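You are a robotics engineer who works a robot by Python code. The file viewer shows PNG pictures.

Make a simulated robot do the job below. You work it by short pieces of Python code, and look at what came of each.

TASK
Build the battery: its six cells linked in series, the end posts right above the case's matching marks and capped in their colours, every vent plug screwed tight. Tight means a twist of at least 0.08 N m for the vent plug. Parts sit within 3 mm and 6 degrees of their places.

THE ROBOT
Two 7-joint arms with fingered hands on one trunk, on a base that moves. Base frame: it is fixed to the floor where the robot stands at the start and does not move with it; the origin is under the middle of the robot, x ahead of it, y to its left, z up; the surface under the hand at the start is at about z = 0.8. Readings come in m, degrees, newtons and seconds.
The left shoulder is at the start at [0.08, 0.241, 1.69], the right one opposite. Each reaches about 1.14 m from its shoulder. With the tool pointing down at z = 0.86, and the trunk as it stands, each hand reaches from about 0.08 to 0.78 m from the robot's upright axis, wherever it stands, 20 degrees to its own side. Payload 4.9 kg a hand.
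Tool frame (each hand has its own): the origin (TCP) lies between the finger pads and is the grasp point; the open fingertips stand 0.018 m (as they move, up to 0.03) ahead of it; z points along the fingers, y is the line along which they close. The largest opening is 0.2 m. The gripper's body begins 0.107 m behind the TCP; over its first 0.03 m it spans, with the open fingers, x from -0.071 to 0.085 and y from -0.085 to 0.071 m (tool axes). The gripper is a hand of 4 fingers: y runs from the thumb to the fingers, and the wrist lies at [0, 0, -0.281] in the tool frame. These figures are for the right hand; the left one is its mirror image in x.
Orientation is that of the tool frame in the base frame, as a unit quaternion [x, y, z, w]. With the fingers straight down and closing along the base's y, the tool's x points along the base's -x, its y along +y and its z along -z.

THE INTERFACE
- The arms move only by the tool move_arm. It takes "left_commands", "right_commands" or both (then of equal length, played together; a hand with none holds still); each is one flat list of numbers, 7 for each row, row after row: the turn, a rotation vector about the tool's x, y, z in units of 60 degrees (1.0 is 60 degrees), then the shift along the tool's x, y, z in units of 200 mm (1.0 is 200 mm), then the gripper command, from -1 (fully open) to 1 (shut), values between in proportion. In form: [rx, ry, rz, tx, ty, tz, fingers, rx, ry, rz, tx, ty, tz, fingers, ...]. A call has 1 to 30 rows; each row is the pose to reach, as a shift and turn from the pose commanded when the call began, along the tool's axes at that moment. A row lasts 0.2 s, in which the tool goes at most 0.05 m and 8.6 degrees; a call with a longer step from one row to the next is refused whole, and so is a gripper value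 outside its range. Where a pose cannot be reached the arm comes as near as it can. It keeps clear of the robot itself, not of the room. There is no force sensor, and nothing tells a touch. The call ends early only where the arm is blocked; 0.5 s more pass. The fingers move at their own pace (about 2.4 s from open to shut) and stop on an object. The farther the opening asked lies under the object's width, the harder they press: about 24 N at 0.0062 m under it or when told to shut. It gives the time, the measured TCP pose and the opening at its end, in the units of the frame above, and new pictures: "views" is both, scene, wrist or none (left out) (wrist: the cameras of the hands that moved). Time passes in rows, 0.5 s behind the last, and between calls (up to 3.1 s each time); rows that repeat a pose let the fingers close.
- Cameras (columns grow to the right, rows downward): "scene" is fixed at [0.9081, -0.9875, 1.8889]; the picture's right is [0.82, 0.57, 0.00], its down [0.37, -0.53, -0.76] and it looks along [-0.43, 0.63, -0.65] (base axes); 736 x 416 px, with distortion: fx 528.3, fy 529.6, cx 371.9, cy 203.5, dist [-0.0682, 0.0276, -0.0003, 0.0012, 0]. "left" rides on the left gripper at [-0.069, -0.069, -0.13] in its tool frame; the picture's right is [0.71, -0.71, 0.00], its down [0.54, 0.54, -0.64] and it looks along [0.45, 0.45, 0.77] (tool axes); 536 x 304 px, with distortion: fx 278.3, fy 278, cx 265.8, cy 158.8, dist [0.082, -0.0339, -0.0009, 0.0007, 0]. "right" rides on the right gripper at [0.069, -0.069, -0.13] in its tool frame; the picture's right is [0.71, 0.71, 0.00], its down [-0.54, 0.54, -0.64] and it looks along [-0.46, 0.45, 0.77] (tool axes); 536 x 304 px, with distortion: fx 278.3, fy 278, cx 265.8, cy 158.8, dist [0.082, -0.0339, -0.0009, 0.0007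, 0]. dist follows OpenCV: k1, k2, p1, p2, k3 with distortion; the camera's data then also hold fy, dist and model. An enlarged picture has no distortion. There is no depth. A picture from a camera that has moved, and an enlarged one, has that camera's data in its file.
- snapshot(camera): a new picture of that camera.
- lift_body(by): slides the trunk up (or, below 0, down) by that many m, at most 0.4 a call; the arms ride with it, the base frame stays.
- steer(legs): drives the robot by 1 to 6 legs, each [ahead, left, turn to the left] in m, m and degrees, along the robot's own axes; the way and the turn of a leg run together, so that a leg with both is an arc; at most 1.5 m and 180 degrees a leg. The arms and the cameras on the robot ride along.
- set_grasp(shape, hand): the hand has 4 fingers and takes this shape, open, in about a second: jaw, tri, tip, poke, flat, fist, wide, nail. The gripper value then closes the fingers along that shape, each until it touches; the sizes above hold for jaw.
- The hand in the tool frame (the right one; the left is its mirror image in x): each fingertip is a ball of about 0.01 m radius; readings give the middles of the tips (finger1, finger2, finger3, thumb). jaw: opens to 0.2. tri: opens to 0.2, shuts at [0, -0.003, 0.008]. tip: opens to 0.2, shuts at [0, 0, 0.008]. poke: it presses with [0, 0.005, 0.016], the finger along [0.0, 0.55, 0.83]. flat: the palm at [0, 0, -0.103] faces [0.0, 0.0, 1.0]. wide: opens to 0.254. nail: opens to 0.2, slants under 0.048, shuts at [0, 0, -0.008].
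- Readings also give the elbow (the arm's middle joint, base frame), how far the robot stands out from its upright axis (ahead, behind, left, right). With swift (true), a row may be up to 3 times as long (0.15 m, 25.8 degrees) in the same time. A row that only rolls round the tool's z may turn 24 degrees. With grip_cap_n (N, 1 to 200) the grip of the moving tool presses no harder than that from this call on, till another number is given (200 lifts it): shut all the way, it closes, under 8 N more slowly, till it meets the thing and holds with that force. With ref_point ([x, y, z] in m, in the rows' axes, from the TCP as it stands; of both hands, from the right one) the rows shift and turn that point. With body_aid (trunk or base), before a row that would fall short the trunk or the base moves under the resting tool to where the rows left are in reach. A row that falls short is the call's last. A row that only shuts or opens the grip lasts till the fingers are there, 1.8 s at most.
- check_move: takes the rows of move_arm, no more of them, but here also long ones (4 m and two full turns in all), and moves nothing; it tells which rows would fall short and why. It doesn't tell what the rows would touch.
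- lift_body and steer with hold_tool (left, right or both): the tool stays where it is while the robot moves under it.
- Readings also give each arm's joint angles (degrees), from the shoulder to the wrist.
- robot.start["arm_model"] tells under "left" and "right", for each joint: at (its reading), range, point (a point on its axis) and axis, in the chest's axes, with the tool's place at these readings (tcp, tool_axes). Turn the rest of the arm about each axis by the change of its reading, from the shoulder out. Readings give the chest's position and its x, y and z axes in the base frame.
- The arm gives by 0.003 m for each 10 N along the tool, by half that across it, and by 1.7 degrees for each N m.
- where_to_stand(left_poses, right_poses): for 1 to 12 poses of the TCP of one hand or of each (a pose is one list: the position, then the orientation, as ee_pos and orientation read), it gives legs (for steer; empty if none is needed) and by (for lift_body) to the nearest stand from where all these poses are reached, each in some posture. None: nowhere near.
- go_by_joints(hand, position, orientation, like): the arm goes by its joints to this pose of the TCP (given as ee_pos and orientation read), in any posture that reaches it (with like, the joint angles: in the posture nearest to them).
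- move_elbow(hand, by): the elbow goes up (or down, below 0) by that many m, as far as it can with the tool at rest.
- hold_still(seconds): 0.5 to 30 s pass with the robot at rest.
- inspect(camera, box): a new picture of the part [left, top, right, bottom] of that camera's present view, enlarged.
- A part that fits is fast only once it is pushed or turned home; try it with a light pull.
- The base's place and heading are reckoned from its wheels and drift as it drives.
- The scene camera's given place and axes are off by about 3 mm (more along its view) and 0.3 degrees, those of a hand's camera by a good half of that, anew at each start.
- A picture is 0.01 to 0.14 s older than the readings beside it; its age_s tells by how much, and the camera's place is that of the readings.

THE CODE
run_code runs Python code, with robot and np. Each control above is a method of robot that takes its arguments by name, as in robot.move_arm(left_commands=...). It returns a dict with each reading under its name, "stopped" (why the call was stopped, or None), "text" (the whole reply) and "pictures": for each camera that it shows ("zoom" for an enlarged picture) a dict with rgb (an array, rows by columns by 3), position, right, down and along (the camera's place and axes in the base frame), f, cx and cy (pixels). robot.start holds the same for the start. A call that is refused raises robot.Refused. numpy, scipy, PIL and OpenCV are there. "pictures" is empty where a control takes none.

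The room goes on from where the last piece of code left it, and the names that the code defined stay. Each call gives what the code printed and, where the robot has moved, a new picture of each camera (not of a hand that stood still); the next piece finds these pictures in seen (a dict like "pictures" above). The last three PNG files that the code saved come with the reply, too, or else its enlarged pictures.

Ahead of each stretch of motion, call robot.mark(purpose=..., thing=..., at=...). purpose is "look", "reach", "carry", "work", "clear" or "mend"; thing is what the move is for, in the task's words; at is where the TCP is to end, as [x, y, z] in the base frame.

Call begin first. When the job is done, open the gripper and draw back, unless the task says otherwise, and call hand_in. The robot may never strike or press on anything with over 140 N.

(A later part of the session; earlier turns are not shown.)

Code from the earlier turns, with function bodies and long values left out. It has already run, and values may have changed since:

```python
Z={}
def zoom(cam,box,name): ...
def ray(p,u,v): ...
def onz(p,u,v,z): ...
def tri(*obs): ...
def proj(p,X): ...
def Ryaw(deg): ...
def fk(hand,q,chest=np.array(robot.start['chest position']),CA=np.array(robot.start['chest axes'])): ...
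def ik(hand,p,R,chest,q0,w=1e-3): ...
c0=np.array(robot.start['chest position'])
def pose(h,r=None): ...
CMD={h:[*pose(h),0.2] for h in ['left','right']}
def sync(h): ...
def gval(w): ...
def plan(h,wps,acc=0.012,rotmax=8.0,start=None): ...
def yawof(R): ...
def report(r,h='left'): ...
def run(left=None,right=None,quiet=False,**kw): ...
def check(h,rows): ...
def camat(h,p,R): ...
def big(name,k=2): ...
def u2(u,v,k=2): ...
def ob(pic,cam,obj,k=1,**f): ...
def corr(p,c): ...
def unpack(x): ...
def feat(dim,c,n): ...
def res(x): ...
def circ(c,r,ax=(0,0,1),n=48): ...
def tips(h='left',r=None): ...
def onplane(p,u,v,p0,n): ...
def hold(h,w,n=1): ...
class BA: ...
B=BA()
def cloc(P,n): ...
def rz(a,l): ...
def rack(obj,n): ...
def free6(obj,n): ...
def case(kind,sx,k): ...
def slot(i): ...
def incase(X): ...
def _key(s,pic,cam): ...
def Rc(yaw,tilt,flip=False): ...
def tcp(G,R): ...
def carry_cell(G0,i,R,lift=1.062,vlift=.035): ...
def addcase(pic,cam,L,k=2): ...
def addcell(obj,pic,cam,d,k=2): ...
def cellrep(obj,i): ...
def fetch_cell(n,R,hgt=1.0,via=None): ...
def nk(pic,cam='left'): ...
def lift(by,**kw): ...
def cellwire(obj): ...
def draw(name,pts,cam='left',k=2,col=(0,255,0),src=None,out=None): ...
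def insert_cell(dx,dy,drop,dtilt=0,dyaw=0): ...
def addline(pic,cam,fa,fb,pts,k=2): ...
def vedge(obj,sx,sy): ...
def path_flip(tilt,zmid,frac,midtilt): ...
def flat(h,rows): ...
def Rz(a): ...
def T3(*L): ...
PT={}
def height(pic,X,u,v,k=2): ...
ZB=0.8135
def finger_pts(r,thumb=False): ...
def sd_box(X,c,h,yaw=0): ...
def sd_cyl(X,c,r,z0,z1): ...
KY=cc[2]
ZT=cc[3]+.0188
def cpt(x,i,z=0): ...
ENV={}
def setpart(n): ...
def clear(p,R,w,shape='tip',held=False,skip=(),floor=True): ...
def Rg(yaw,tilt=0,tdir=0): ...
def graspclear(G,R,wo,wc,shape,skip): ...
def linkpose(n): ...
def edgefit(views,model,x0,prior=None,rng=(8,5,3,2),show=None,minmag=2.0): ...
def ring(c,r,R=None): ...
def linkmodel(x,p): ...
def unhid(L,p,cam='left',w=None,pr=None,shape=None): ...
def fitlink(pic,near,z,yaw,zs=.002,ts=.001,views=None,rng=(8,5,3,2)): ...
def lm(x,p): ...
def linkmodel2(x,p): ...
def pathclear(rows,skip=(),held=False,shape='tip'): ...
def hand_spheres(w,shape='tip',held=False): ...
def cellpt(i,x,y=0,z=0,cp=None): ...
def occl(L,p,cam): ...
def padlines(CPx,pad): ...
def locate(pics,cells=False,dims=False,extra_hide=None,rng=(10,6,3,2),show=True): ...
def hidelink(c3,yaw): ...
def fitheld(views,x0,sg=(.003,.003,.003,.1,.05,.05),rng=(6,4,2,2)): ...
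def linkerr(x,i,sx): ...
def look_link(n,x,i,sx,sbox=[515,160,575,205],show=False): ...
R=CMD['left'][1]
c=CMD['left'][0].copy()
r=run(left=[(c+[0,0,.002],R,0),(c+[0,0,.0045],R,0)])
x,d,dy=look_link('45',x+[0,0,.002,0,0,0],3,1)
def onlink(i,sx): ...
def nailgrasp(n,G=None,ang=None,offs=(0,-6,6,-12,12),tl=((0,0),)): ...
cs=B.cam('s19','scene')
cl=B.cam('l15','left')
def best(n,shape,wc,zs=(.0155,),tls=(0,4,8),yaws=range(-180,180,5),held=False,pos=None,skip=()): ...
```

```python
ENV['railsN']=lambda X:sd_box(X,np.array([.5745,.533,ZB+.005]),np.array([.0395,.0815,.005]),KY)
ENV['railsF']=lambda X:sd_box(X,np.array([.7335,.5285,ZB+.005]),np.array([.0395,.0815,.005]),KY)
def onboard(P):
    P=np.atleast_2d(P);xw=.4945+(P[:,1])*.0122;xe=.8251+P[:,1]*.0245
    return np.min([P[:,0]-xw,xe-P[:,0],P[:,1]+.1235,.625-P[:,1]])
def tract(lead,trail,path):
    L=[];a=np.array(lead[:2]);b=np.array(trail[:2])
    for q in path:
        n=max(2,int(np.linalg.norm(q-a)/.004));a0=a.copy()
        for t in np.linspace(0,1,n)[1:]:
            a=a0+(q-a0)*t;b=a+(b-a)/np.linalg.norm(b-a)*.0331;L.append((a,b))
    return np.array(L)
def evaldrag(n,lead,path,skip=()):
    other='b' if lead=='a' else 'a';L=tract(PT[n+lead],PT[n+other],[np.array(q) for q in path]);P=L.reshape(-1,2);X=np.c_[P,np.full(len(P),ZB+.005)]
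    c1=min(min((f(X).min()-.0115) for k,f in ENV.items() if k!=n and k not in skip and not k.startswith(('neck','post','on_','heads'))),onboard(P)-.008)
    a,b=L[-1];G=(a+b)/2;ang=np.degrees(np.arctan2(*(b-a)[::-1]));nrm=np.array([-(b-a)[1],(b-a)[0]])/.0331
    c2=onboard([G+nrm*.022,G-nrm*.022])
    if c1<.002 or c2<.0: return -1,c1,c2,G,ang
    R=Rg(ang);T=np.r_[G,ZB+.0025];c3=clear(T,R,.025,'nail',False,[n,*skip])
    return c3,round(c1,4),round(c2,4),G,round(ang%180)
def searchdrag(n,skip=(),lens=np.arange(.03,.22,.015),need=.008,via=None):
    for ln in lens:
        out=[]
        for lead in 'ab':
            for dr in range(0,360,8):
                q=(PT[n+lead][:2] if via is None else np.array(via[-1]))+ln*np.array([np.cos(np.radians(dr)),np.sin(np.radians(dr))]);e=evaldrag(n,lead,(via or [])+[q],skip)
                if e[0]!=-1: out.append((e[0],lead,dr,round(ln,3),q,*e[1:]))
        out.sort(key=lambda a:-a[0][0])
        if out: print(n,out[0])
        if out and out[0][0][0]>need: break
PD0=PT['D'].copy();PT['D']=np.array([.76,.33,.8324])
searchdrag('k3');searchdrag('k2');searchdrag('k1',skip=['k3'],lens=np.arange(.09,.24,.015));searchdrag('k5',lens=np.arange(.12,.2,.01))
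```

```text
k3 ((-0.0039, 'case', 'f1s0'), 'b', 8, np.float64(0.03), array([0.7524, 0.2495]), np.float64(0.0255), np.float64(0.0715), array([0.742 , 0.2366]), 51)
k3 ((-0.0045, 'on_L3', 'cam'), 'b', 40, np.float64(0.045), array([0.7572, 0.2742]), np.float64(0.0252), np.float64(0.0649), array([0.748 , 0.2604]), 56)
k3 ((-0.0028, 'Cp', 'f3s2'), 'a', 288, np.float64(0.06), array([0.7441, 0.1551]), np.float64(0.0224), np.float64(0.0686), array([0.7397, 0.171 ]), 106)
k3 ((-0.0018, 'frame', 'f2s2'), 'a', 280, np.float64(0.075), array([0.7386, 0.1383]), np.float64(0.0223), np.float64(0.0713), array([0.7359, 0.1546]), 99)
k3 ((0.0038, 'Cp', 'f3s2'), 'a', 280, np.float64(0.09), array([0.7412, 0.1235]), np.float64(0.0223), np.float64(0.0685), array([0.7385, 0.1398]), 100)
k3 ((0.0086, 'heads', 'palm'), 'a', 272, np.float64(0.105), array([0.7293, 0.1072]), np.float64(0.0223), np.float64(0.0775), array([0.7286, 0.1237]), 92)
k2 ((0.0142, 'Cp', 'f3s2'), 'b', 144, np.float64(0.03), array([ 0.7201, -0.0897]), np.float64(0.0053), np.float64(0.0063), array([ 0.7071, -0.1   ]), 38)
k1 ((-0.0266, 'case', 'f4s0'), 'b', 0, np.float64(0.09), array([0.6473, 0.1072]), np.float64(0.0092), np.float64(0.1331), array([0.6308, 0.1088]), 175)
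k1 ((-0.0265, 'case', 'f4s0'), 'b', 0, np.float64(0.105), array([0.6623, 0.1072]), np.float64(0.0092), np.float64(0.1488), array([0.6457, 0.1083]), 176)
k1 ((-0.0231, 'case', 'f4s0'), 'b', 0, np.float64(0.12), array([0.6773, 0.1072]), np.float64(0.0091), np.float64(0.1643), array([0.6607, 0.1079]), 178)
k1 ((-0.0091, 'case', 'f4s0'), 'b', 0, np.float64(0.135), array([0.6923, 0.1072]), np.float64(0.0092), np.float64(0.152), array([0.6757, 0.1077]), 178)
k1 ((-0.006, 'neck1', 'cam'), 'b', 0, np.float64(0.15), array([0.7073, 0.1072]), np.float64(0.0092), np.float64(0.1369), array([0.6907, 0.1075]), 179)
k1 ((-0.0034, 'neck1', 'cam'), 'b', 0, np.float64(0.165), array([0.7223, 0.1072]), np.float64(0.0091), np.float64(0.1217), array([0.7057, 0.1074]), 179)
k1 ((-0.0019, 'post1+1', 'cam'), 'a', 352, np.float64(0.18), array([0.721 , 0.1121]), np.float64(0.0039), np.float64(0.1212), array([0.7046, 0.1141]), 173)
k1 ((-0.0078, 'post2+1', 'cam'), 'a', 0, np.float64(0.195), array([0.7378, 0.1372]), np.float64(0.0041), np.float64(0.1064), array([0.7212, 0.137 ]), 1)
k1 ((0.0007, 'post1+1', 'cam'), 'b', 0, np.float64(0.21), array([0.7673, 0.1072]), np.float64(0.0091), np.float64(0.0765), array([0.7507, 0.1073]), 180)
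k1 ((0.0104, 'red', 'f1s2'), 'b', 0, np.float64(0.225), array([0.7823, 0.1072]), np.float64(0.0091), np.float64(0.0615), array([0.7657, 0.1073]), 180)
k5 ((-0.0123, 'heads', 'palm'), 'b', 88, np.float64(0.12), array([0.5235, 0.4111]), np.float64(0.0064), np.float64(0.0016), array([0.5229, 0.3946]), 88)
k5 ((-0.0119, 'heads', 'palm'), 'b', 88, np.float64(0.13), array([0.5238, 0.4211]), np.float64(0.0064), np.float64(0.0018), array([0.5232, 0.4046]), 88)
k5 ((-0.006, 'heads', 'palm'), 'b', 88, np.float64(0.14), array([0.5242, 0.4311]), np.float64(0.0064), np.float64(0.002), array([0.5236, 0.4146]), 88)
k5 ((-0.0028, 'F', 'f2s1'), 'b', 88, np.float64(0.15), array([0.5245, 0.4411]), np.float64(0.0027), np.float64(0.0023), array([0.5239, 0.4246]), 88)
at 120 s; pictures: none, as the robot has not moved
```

```python
FT=np.array([.143,0,-.011])
def fpose(P,psi,tau=13,f=3):
    R=Rg(psi-180 if f==3 else psi,tau,psi);return np.array(P,float)-R.apply(FT*[1 if f==3 else -1,1,1]),R
PT['D']=PD0.copy()
u=np.array([np.cos(np.radians(42)),np.sin(np.radians(42)),0]);Ps=np.r_[PD0[:2],ZB+.0135]-u*.028;Pe=Ps+u*.056
for psi in (90,100,110,120):
    print(psi,[clear(*fpose(P,psi),.02,'nail',skip=['D']) for P in (Ps,Pe)],[clear(*fpose(np.r_[q,ZB+.016],psi),.02,'nail',skip=['k3','D']) for q in (PT['k3a'][:2],[.73,.16],[.731,.105])])
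print(Ps,Pe,ik('left',*fpose(Pe,105),c0+[0,0,-.11],np.array(r['left_joint angles'])))
PT['D']=np.array([.76,.327,.8324])
def evalboth(n,G,ang,skip=()): return [(round((ang+f+180)%360-180),clear(np.r_[G,ZB+.0025],Rg(ang+f),.025,'nail',False,[n,*skip])) for f in (0,180)]
for n,lead,path,skip in [('k3','a',[[.731,.105]],[]),('k2','a',[[.664,-.088]],[]),('k2','a',[[.675,-.088]],[]),('k1','b',[[.60,.113],[.75,.11]],['k3']),('k5','a',[[.513,.145],[.525,.117],[.56,.11],[.75,.11]],['k3','k1'])]:
    e=evaldrag(n,lead,path,skip);print(n,e[1:],evalboth(n,e[3],e[4],skip))
PT['D']=PD0.copy()
```

```text
90 [(-0.0046, 'post1+1', 'palm'), (-0.0141, 'case', 'f4s0')] [(0.0264, 'frame', 'f3s2'), (0.021, 'Cp', 'f2s2'), (0.0226, 'Bp', 'f2s2')]
100 [(0.0011, 'frame', 'f3s2'), (0.0098, 'case', 'f4s0')] [(0.0269, 'frame', 'f3s2'), (0.0162, 'Cp', 'f2s2'), (0.0213, 'Bp', 'f4s2')]
110 [(0.0011, 'frame', 'f3s2'), (0.0351, 'case', 'f4s0')] [(0.0272, 'frame', 'f3s2'), (0.0166, 'Cp', 'f2s2'), (0.0229, 'Bp', 'f4s2')]
120 [(0.0011, 'frame', 'f3s2'), (0.0418, 'frame', 'f3s2')] [(0.0272, 'frame', 'f3s2'), (0.0158, 'Cp', 'f4s2'), (0.0242, 'Cp', 'f2s2')]
[0.701  0.2739 0.827 ] [0.7426 0.3114 0.827 ] (array([-22.9152,  41.4983,  57.0741,  46.1616, -21.7205, -75.5922,  -4.3312]), np.float64(4.212069908890572e-05))
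k3 (np.float64(0.0223), np.float64(0.076), array([0.7301, 0.1215]), 93) [(93, (0.0108, 'heads', 'palm')), (-87, (0.0108, 'heads', 'palm'))]
k2 (np.float64(0.0086), np.float64(0.0098), array([ 0.6799, -0.0926]), 164) [(164, (0.0114, 'plate', 'f1s2')), (-16, (0.0114, 'plate', 'f3s2'))]
k2 (np.float64(0.0087), np.float64(0.0094), array([ 0.6907, -0.0932]), 162) [(162, (0.0072, 'plate', 'f1s2')), (-18, (0.0072, 'plate', 'f3s2'))]
k1 (np.float64(0.0089), np.float64(0.0943), array([0.7335, 0.1104]), 179) [(179, (-0.0105, 'post1+1', 'cam')), (-1, (0.0175, 'plate', 'f3s2'))]
k5 (np.float64(0.007), np.float64(0.0939), array([0.7335, 0.1101]), 180) [(-180, (-0.0105, 'post1+1', 'cam')), (0, (0.0149, 'plate', 'f3s2'))]
at 120 s; pictures: none, as the robot has not moved
```

```python
OFF=np.array([0.0002,0.0018,0.0020])  # commanded minus true
robot.mark(purpose='clear',thing='link',at=(CMD['left'][0]+[0,0,.08]).tolist())
r=run(left=hold('left',.02,1))
r=lift(0.08)
zoom('scene',[515,160,575,205],'s46');zoom('left',[170,10,370,150],'l46')
x=edgefit([('s46','scene')],linkmodel2,x,(x,np.array([.003,.003,.0003,.1,.01,.01])),rng=(6,4,2,2));linkerr(x,3,1)
u=np.array([np.cos(np.radians(47)),np.sin(np.radians(47)),0]);Ps=np.r_[PD0[:2],ZB+.0135]-u*.028;Pe=Ps+u*.058
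T,R=fpose(Ps,108);T=T+OFF
rows=plan('left',[dict(p=[T[0]+.01,T[1],.99],R=R,b=.04),dict(p=T+[0,0,.03],v=.035,b=0),dict(p=T,v=.012)])
print(len(rows),[clear(p-OFF,R_,w,'nail') for p,R_,w in rows]);check('left',rows)
```

```text
t 121.8 left [0.6565 0.2666 0.9418] yaw -95.84 err mm [ 0.7 -1.4 -2.2] deg [0.09 0.08 0.04] w 0.0198 q [-37.0, 26.6, 53.5, 96.1, -22.7, -111.0, -27.7] stopped None
t 123.3 left [0.656  0.2662 1.0214] yaw -95.84 err mm [ 0.2 -1.8 -2.6] deg [0.09 0.08 0.04] w 0.0198 q [-37.4, 26.7, 53.9, 96.2, -23.0, -111.0, -28.0] stopped None
[0.0053, -0.0031, 1.5785] [-0.598, 0.242]
edgefit n 192 med 0.24
 hole foot - post top 3 [ -0.4   -0.53 -13.87]
 hole foot - post top 4 [  1.28   0.2  -13.98]
 move [-0.44  0.16 13.93] dyaw 2.91
12 [(0.0696, 'post3+1', 'f4s2'), (0.0648, 'post3+1', 'f4s2'), (0.0516, 'post6+1', 'f3s2'), (0.0441, 'post5+1', 'f3s2'), (0.0367, 'on_L3', 'f3s2'), (0.0295, 'heads', 'f3s2'), (0.0199, 'case', 'f3s2'), (0.0173, 'case', 'f3s2'), (0.0157, 'case', 'f3s2'), (0.0099, 'D', 'f3s2'), (0.0047, 'D', 'f3s2'), (0.0028, 'frame', 'f3s2')]
every row is in reach
left fingertips at the last pose, as now bent (base frame): [[0.79, 0.007, 0.89], [0.765, 0.146, 0.855], [0.703, 0.276, 0.827], [0.729, 0.134, 0.855]]
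at 123 s; pictures: scene, right, left, l46.png, s46.png
```

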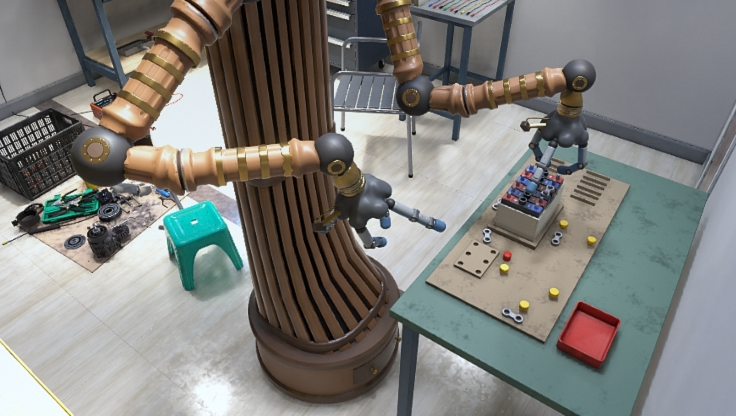

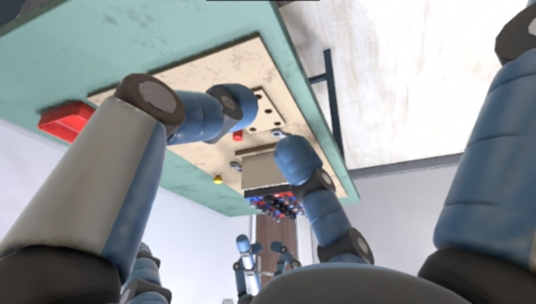

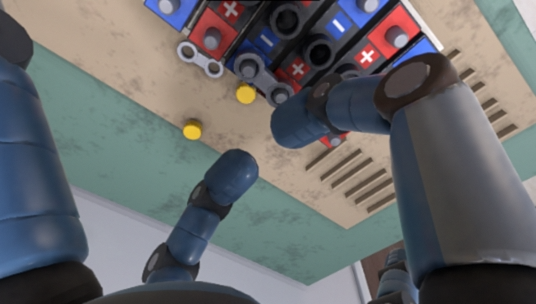

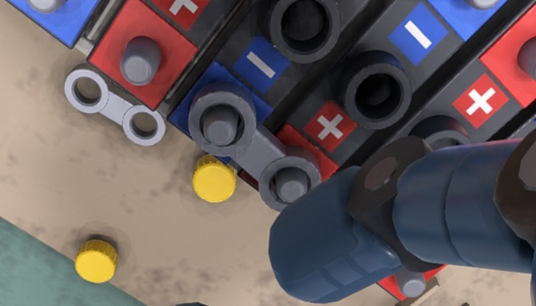

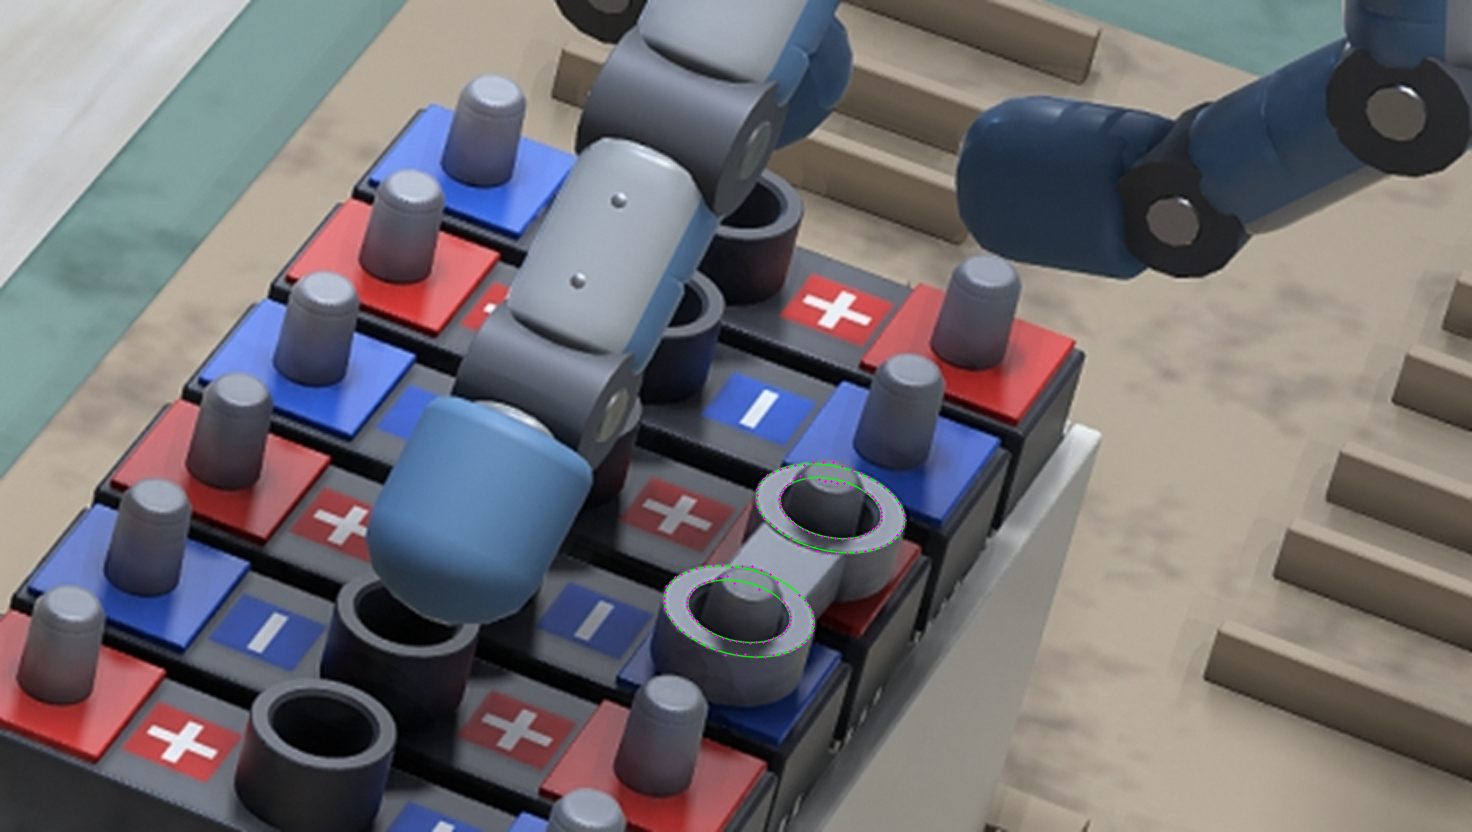

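```python
robot.mark(purpose='reach',thing='vent plug',at=T.tolist())
r=run(left=rows);print(tips()[2],Ps,r['left_fingertips'])
zoom('scene',[535,190,605,250],'s47');zoom('left',[330,190,470,304],'l47');big('l47')
Tt=tips();draw('s47',[circ(Tt[2],.01,Tt[2]-Z['s47']['position']),ring(PD0,.012)],'scene');
```

```text
t 126.0 left [0.7467 0.1386 0.8475] yaw -72.15 err mm [-0.  -0.5 -2.9] deg [-0.07 -0.02 -0.15] w 0.0198 q [-34.0, 36.2, 61.3, 58.7, -18.4, -79.4, -0.1] stopped None
[0.7027 0.2769 0.827 ] [0.7027 0.2722 0.827 ] [[-0.1442, -0.0005, -0.0109], [-0.0002, 0.0178, -0.0086], [0.146, 0.0005, -0.0128], [-0.0008, -0.0195, -0.0083]]
at 126 s; pictures: scene, left, l47.png, s47.png
```

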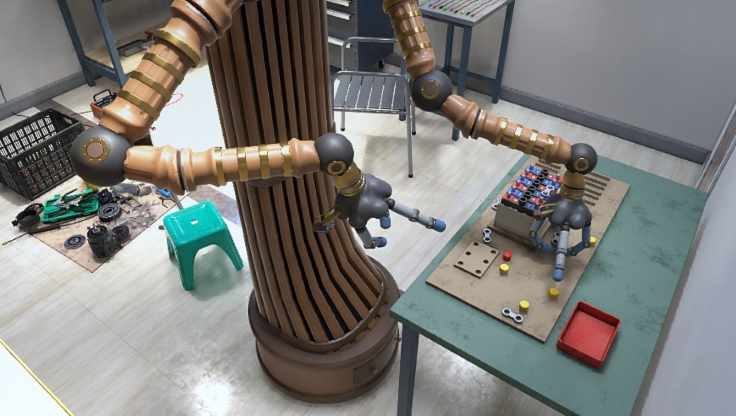

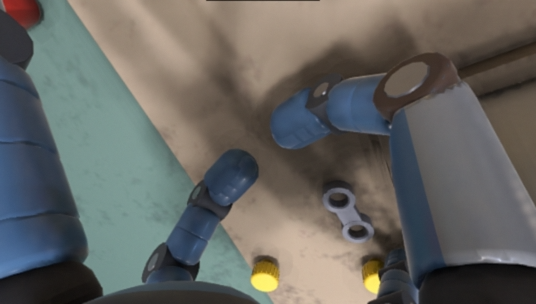

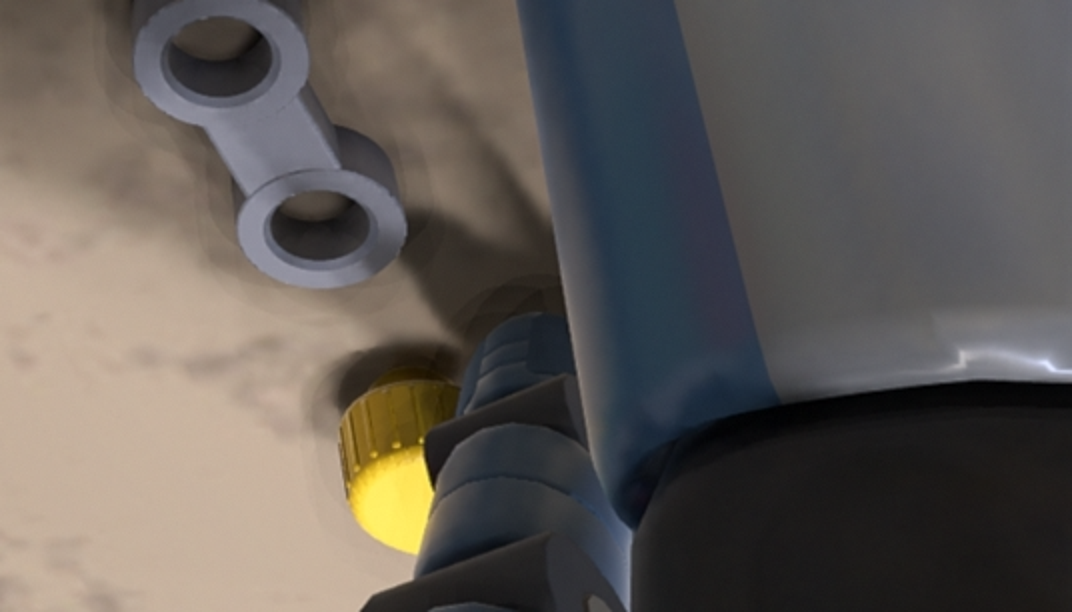

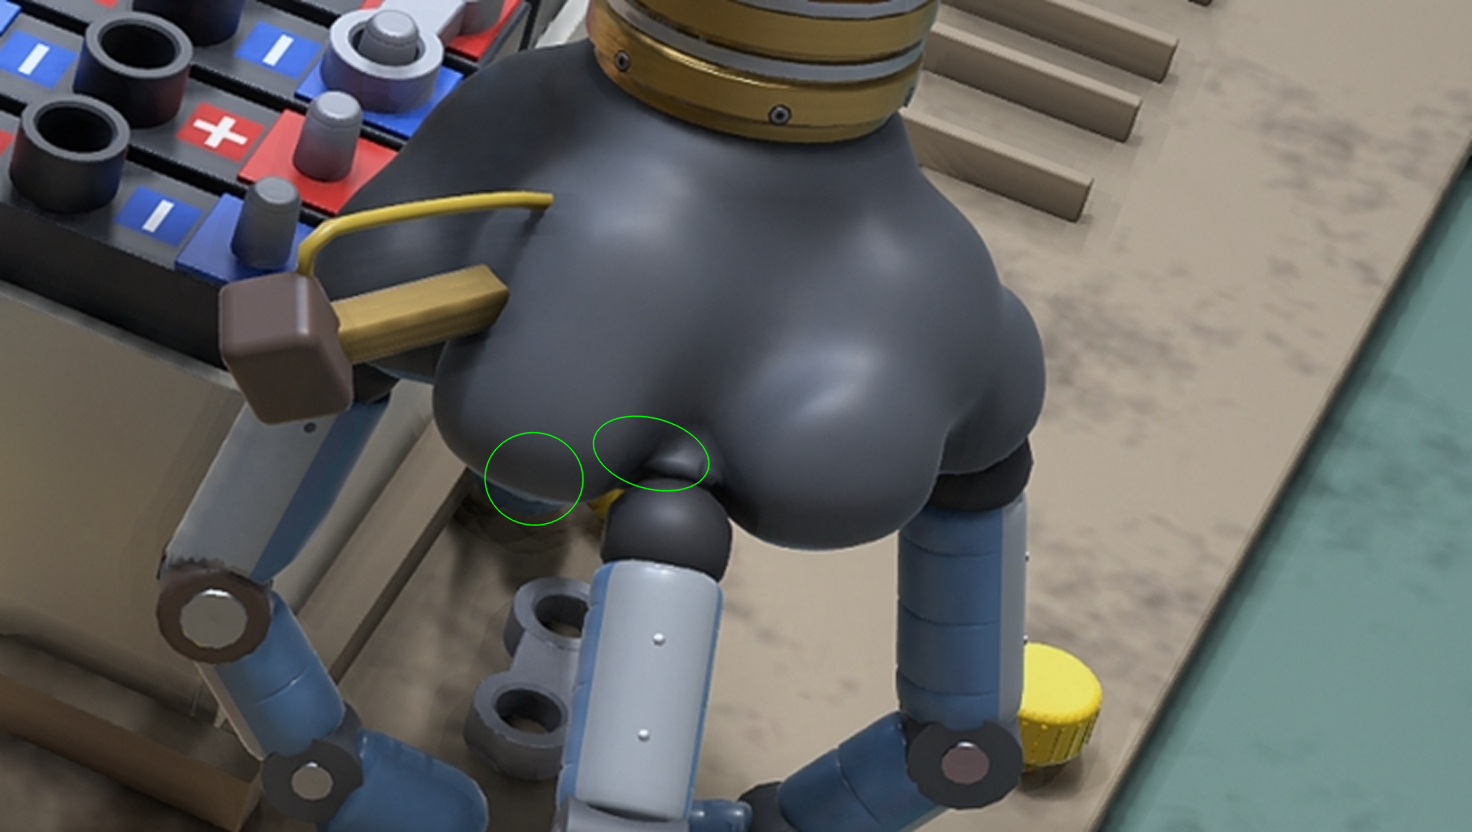

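```python
FT=np.array([.146,0,-.0128]);OFF=np.array([0.0002,0.0012,0.0026])
u=np.array([np.cos(np.radians(40)),np.sin(np.radians(40)),0]);c=CMD['left'][0].copy()
robot.mark(purpose='work',thing='vent plug',at=(c+u*.052).tolist())
r=run(left=plan('left',[dict(p=c+u*.052,v=.009)],acc=.005));print(tips()[2])
zoom('left',[300,190,440,304],'l48');big('l48')
zoom('scene',[535,190,605,250],'s48');big('s48')
```

```text
t 127.9 left [0.7866 0.1725 0.8483] yaw -72.14 err mm [ 0.  -0.  -2.1] deg [ 0.09  0.   -0.14] w 0.0198 q [-23.8, 41.6, 58.0, 47.3, -22.0, -75.4, -1.9] stopped None
[0.7426 0.3108 0.8282]
at 128 s; pictures: scene, left, l48.png, s48.png
```

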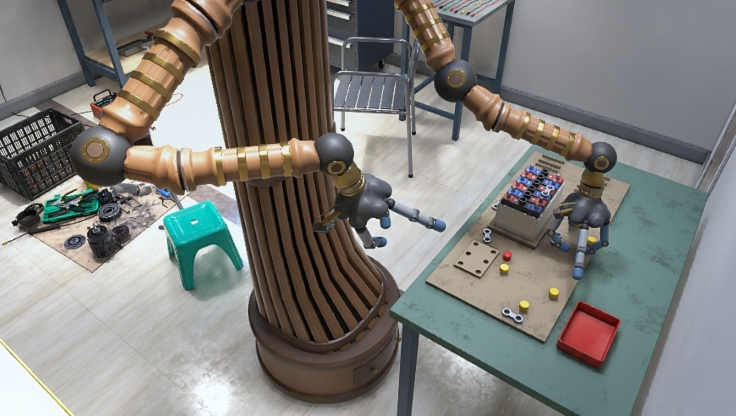

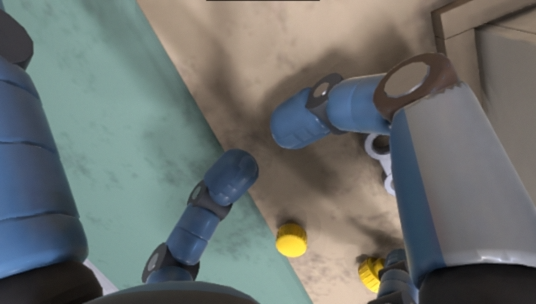

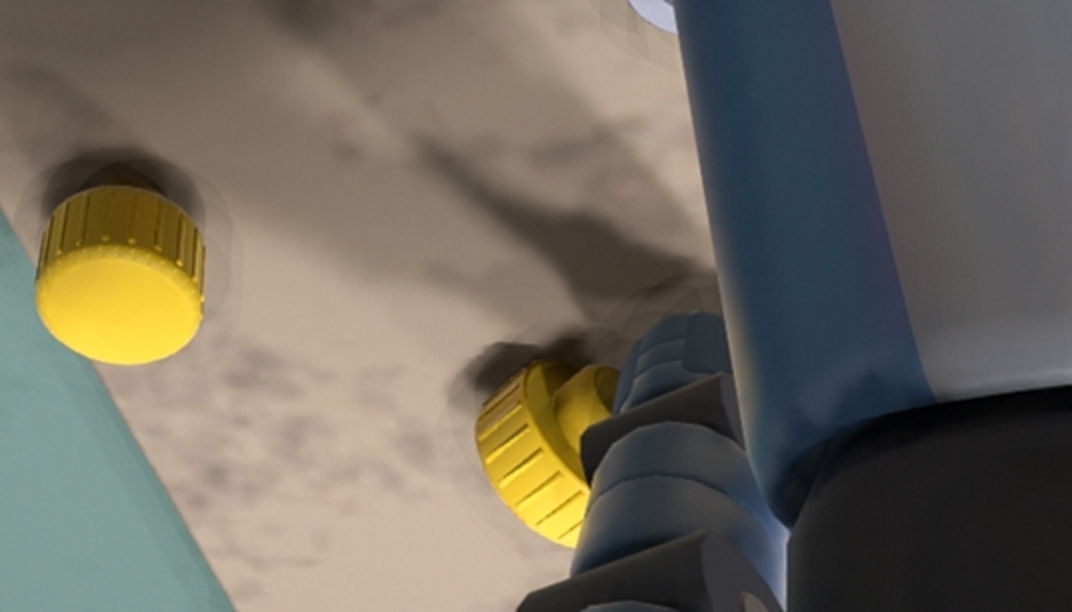

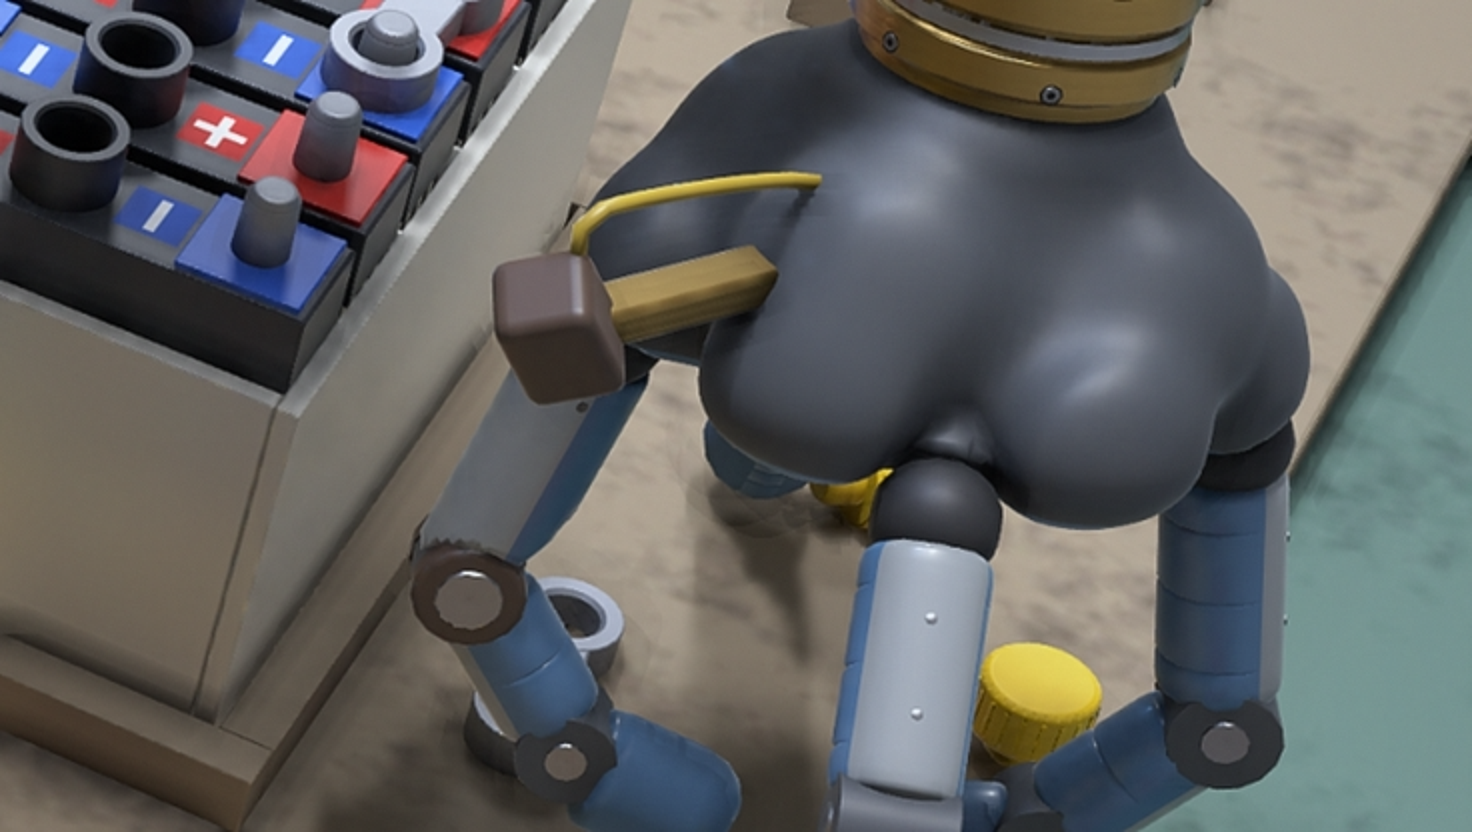

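```python
c=CMD['left'][0].copy();Rd_=CMD['left'][1];ENV.pop('D')
T,R=fpose(np.r_[PT['k3a'][:2],ZB+.013],108);T=T+OFF
rows=plan('left',[dict(p=c-u*.012+[0,0,.003],v=.012,b=.005),dict(p=c-u*.03+[0,-.02,.024],v=.025,b=.01),dict(p=T+[0,0,.024],v=.03,b=.012),dict(p=T,v=.007)])
print(len(rows),min(clear(p-OFF,R_,w,'nail',skip=['k3']) for p,R_,w in rows))
robot.mark(purpose='mend',thing='link',at=T.tolist())
r=run(left=rows);print(tips()[2],PT['k3a'],r['left_fingertips'])
zoom('left',[320,200,440,304],'l49');big('l49')
zoom('scene',[550,195,605,245],'s49');big('s49')
```

```text
9 (0.0243, 'case', 'f4s0')
t 130.7 left [0.7719 0.0747 0.8452] yaw -72.07 err mm [ 1.2 -0.6 -4.3] deg [ 0.42  0.06 -0.07] w 0.0198 q [-33.2, 40.8, 58.8, 48.8, -22.1, -73.9, 6.1] stopped None
[0.7277 0.2131 0.8259] [0.7256 0.2121 0.8225] [[-0.1442, -0.0005, -0.0109], [-0.0002, 0.0178, -0.0086], [0.146, 0.0005, -0.0128], [-0.0008, -0.0195, -0.0083]]
at 131 s; pictures: scene, left, l49.png, s49.png
```

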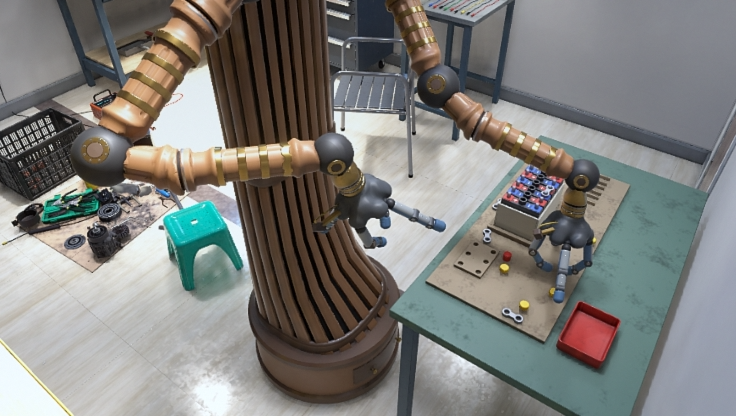

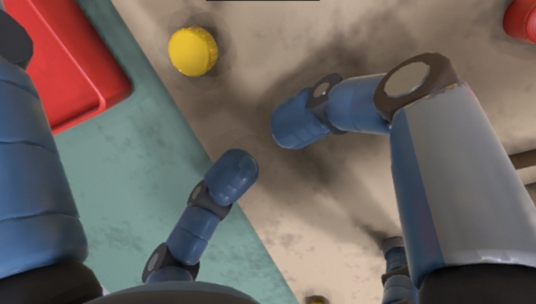

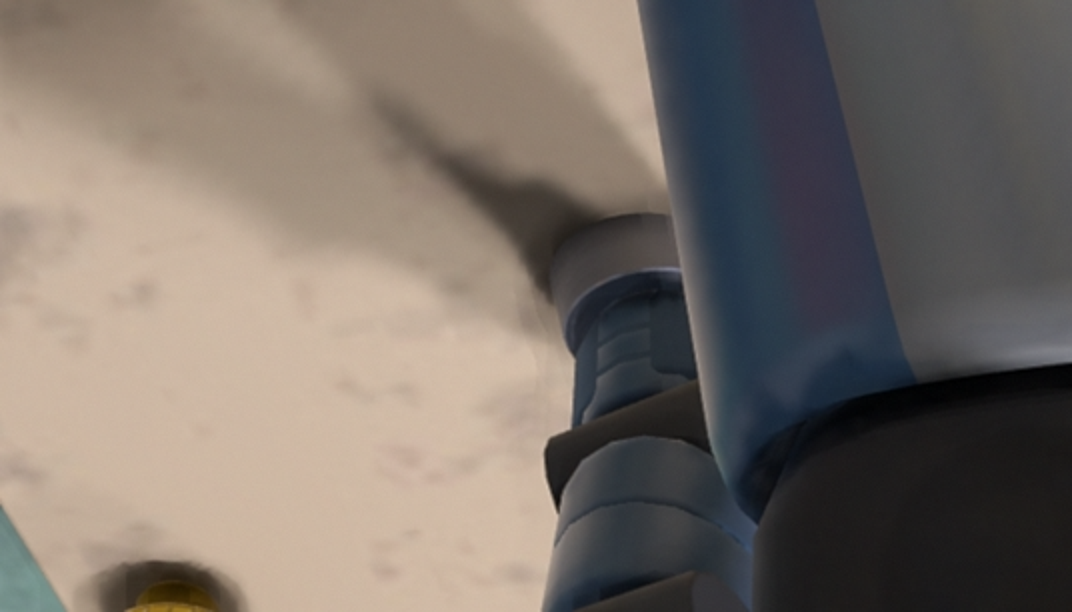

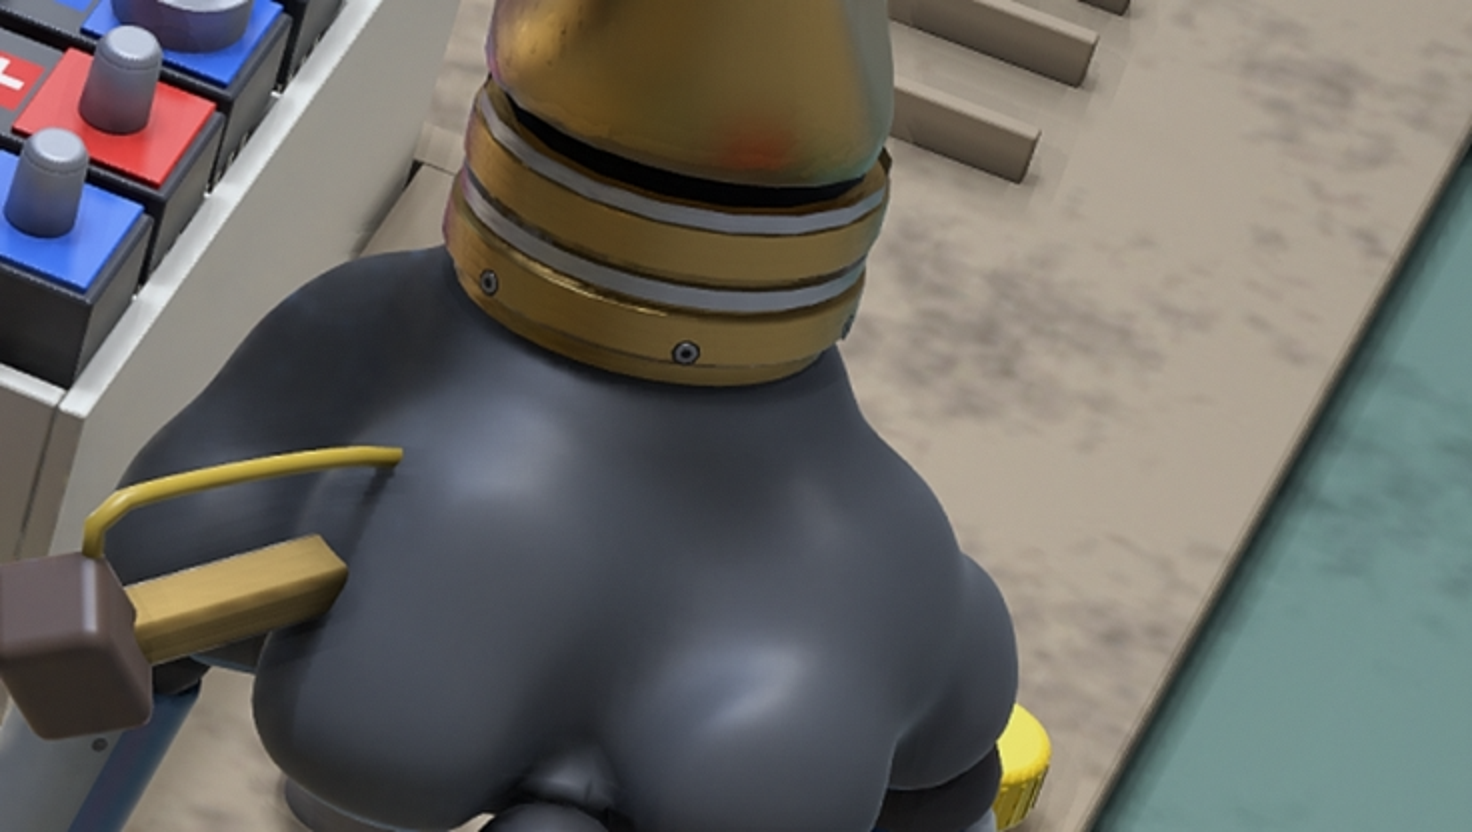

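```python
c=CMD['left'][0].copy();e=c+[.731-.7256,.105-.2121,0.0003]
rows=plan('left',[dict(p=e,v=.016)],acc=.006);check('left',rows)
robot.mark(purpose='mend',thing='link',at=e.tolist())
r=run(left=rows);print(tips()[2])
zoom('left',[320,200,440,304],'l50')
H=np.array([.7302,.1218,ZB+.036])+OFF;R=Rg(-87)
rows=plan('left',[dict(p=e+[0,0,.022],v=.015,b=.01),dict(p=H+[0,0,.012],R=R,w=.024,v=.035,b=.008),dict(p=H,v=.012)])
PT['k3a']=np.array([.731,.105,.8232]);PT['k3b']=np.array([.7292,.138,.8232])
print([clear(p-OFF,R_,w,'nail') for p,R_,w in rows])
```

```text
every row is in reach
left fingertips at the last pose, as now bent (base frame): [[0.819, -0.164, 0.89], [0.794, -0.025, 0.855], [0.732, 0.105, 0.826], [0.758, -0.037, 0.854]]
t 132.8 left [ 0.7753 -0.0324  0.8461] yaw -72.39 err mm [-0.8 -0.6 -3.7] deg [ 0.27  0.   -0.39] w 0.0198 q [-35.1, 45.3, 55.2, 37.6, -24.9, -67.4, 16.6] stopped None
[0.7316 0.1074 0.8274]
[(0.0039, 'k3', 'f3s2'), (0.0153, 'k3', 'f3s2'), (0.0189, 'k3', 'f3s2'), (0.0278, 'k3', 'f3s2'), (0.0402, 'case', 'f3s2'), (0.0375, 'case', 'f3s2'), (0.0355, 'case', 'f3s2'), (0.0346, 'case', 'f3s2'), (0.0277, 'k3', 'f4s2')]
at 133 s; pictures: scene, left, l50.png
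```

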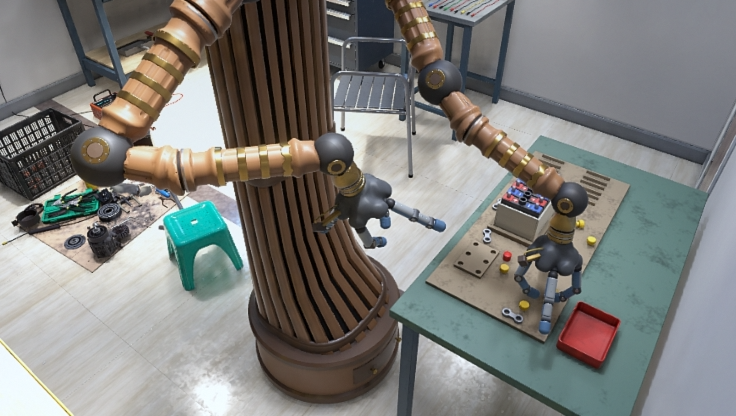

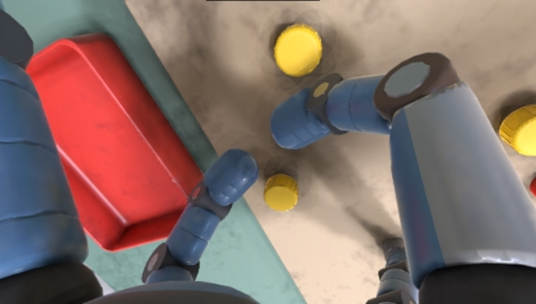

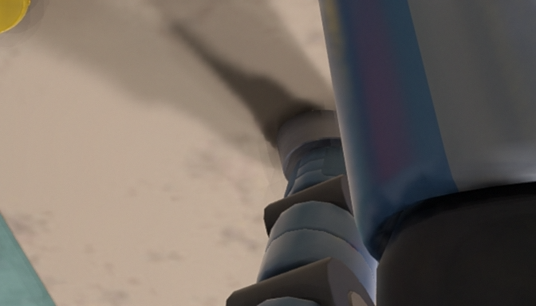

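```python
robot.mark(purpose='reach',thing='link',at=[.7302,.1218,ZB+.003])
r=run(left=rows);print(r['left_fingertips'])
zoom('left',[215,70,345,170],'l51');big('l51')
zoom('scene',[555,195,610,250],'s51');big('s51')
```

```text
t 135.1 left [0.7316 0.1233 0.8496] yaw -87.00 err mm [ 1.2  0.3 -2.5] deg [-0.08  0.08 -0.  ] w 0.0228 q [-37.0, 35.9, 54.4, 57.3, -28.6, -81.2, -3.9] stopped None
[[-0.1442, -0.0005, -0.0109], [0.0, 0.0204, -0.0079], [0.1461, -0.0002, -0.0126], [0.0001, -0.0208, -0.0078]]
at 135 s; pictures: scene, left, l51.png, s51.png
```

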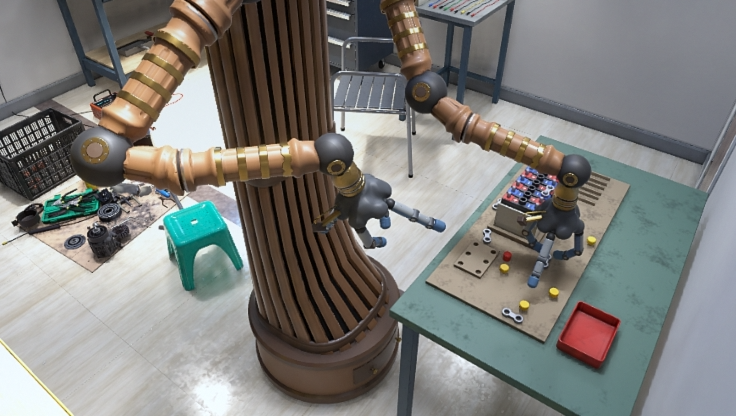

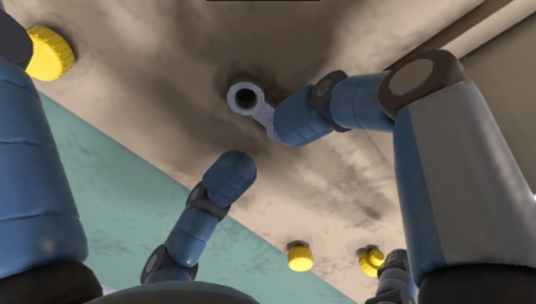

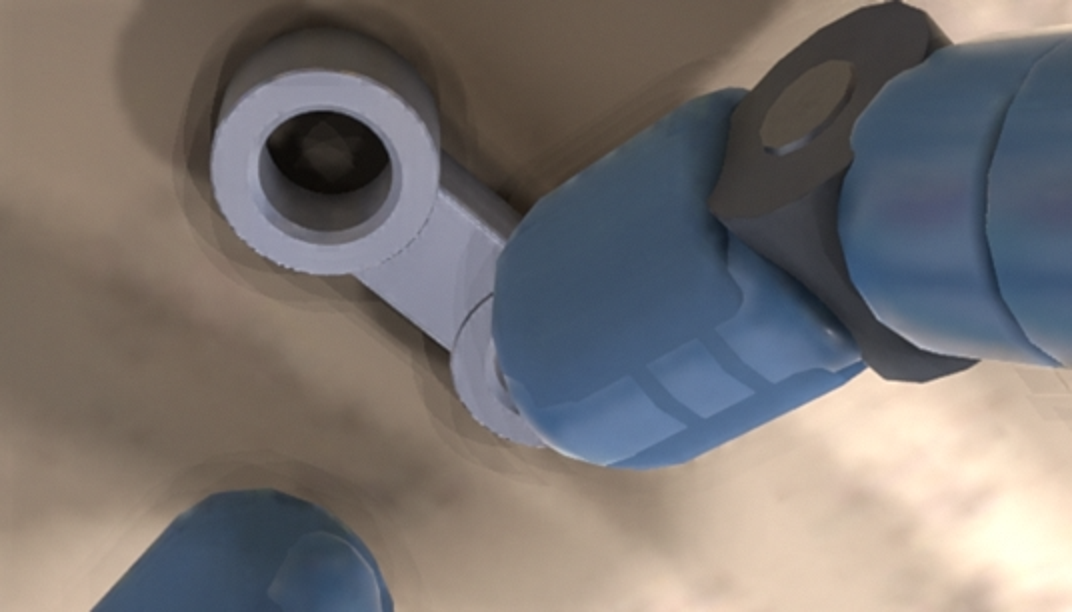

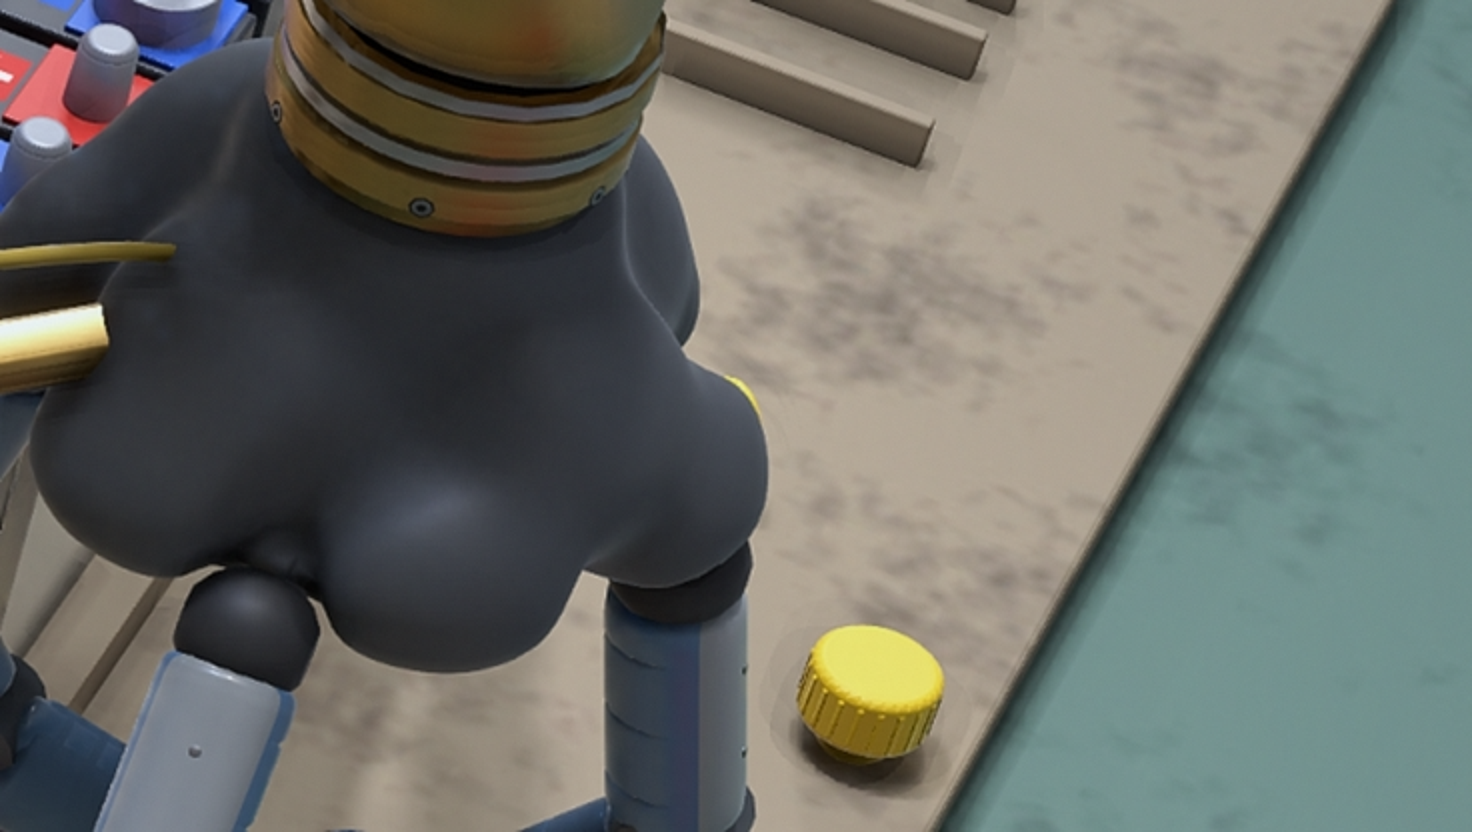

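```python
x=fitlink('l51',(326,171),.8230,93,zs=.0006,rng=(6,4,2,2))
def nailpick(x,wclose=0.0,cap=5,press=.0086):
    p,R0=pose('left');c=CMD['left'][0].copy();yl=np.degrees(x[3]);y0=yawof(CMD['left'][1]);y=y0+(yl-y0+90)%180-90
    R=Rg(y);T=c+(x[:3]-p)-[0,0,press]
    rows=plan('left',[dict(p=T+[0,0,.018],R=R,v=.012,b=.003),dict(p=T+[0,0,.006],v=.009,b=0),dict(p=T,v=.004)]);rows+=[(T,R,wclose)]*3
    rows+=[(T+[0,0,.008*k],R,wclose) for k in (1,2)]
    return rows
rows=nailpick(x,.007);print(min(clear(p-OFF,R_,w,'nail',skip=['k3']) for p,R_,w in rows))
r=run(left=rows,grip_cap_n=5);print(r['left_fingertips'])
zoom('left',[205,80,345,200],'l52');x=fitlink('l52',(343,253),pose('left')[0][2]+.008,93,zs=.003,ts=.05,rng=(8,4,2,2))
zoom('left',[320,220,420,300],'l53');big('l53')
```

```text
edgefit n 113 med 0.25
link [0.7307 0.1232 0.8228] rel TCP [ -0.9  -0.1 -26.8] tool [-0.  -0.9 26.8] yaw 94.46 tilt [-0. -0.]
(0.0095, 'heads', 'palm')
t 138.3 left [0.7293 0.1225 0.8307] yaw -85.54 err mm [-0.2 -0.4 -2. ] deg [ 0.08  0.08 -0.01] w 0.0106 q [-35.5, 36.0, 53.7, 53.6, -28.8, -78.3, -1.6] stopped None
[[-0.1263, -0.0002, 0.0025], [-0.0002, 0.0149, -0.0076], [0.1293, -0.0009, 0.001], [0.0003, -0.014, -0.0081]]
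edgefit n 126 med 0.74
link [0.73   0.1208 0.8398] rel TCP [ 0.7 -1.7  9.1] tool [-1.7  0.6 -9.1] yaw 93.11 tilt [-0.6  0.2]
at 138 s; pictures: scene, left, l51.png, l52.png, l53.png
```

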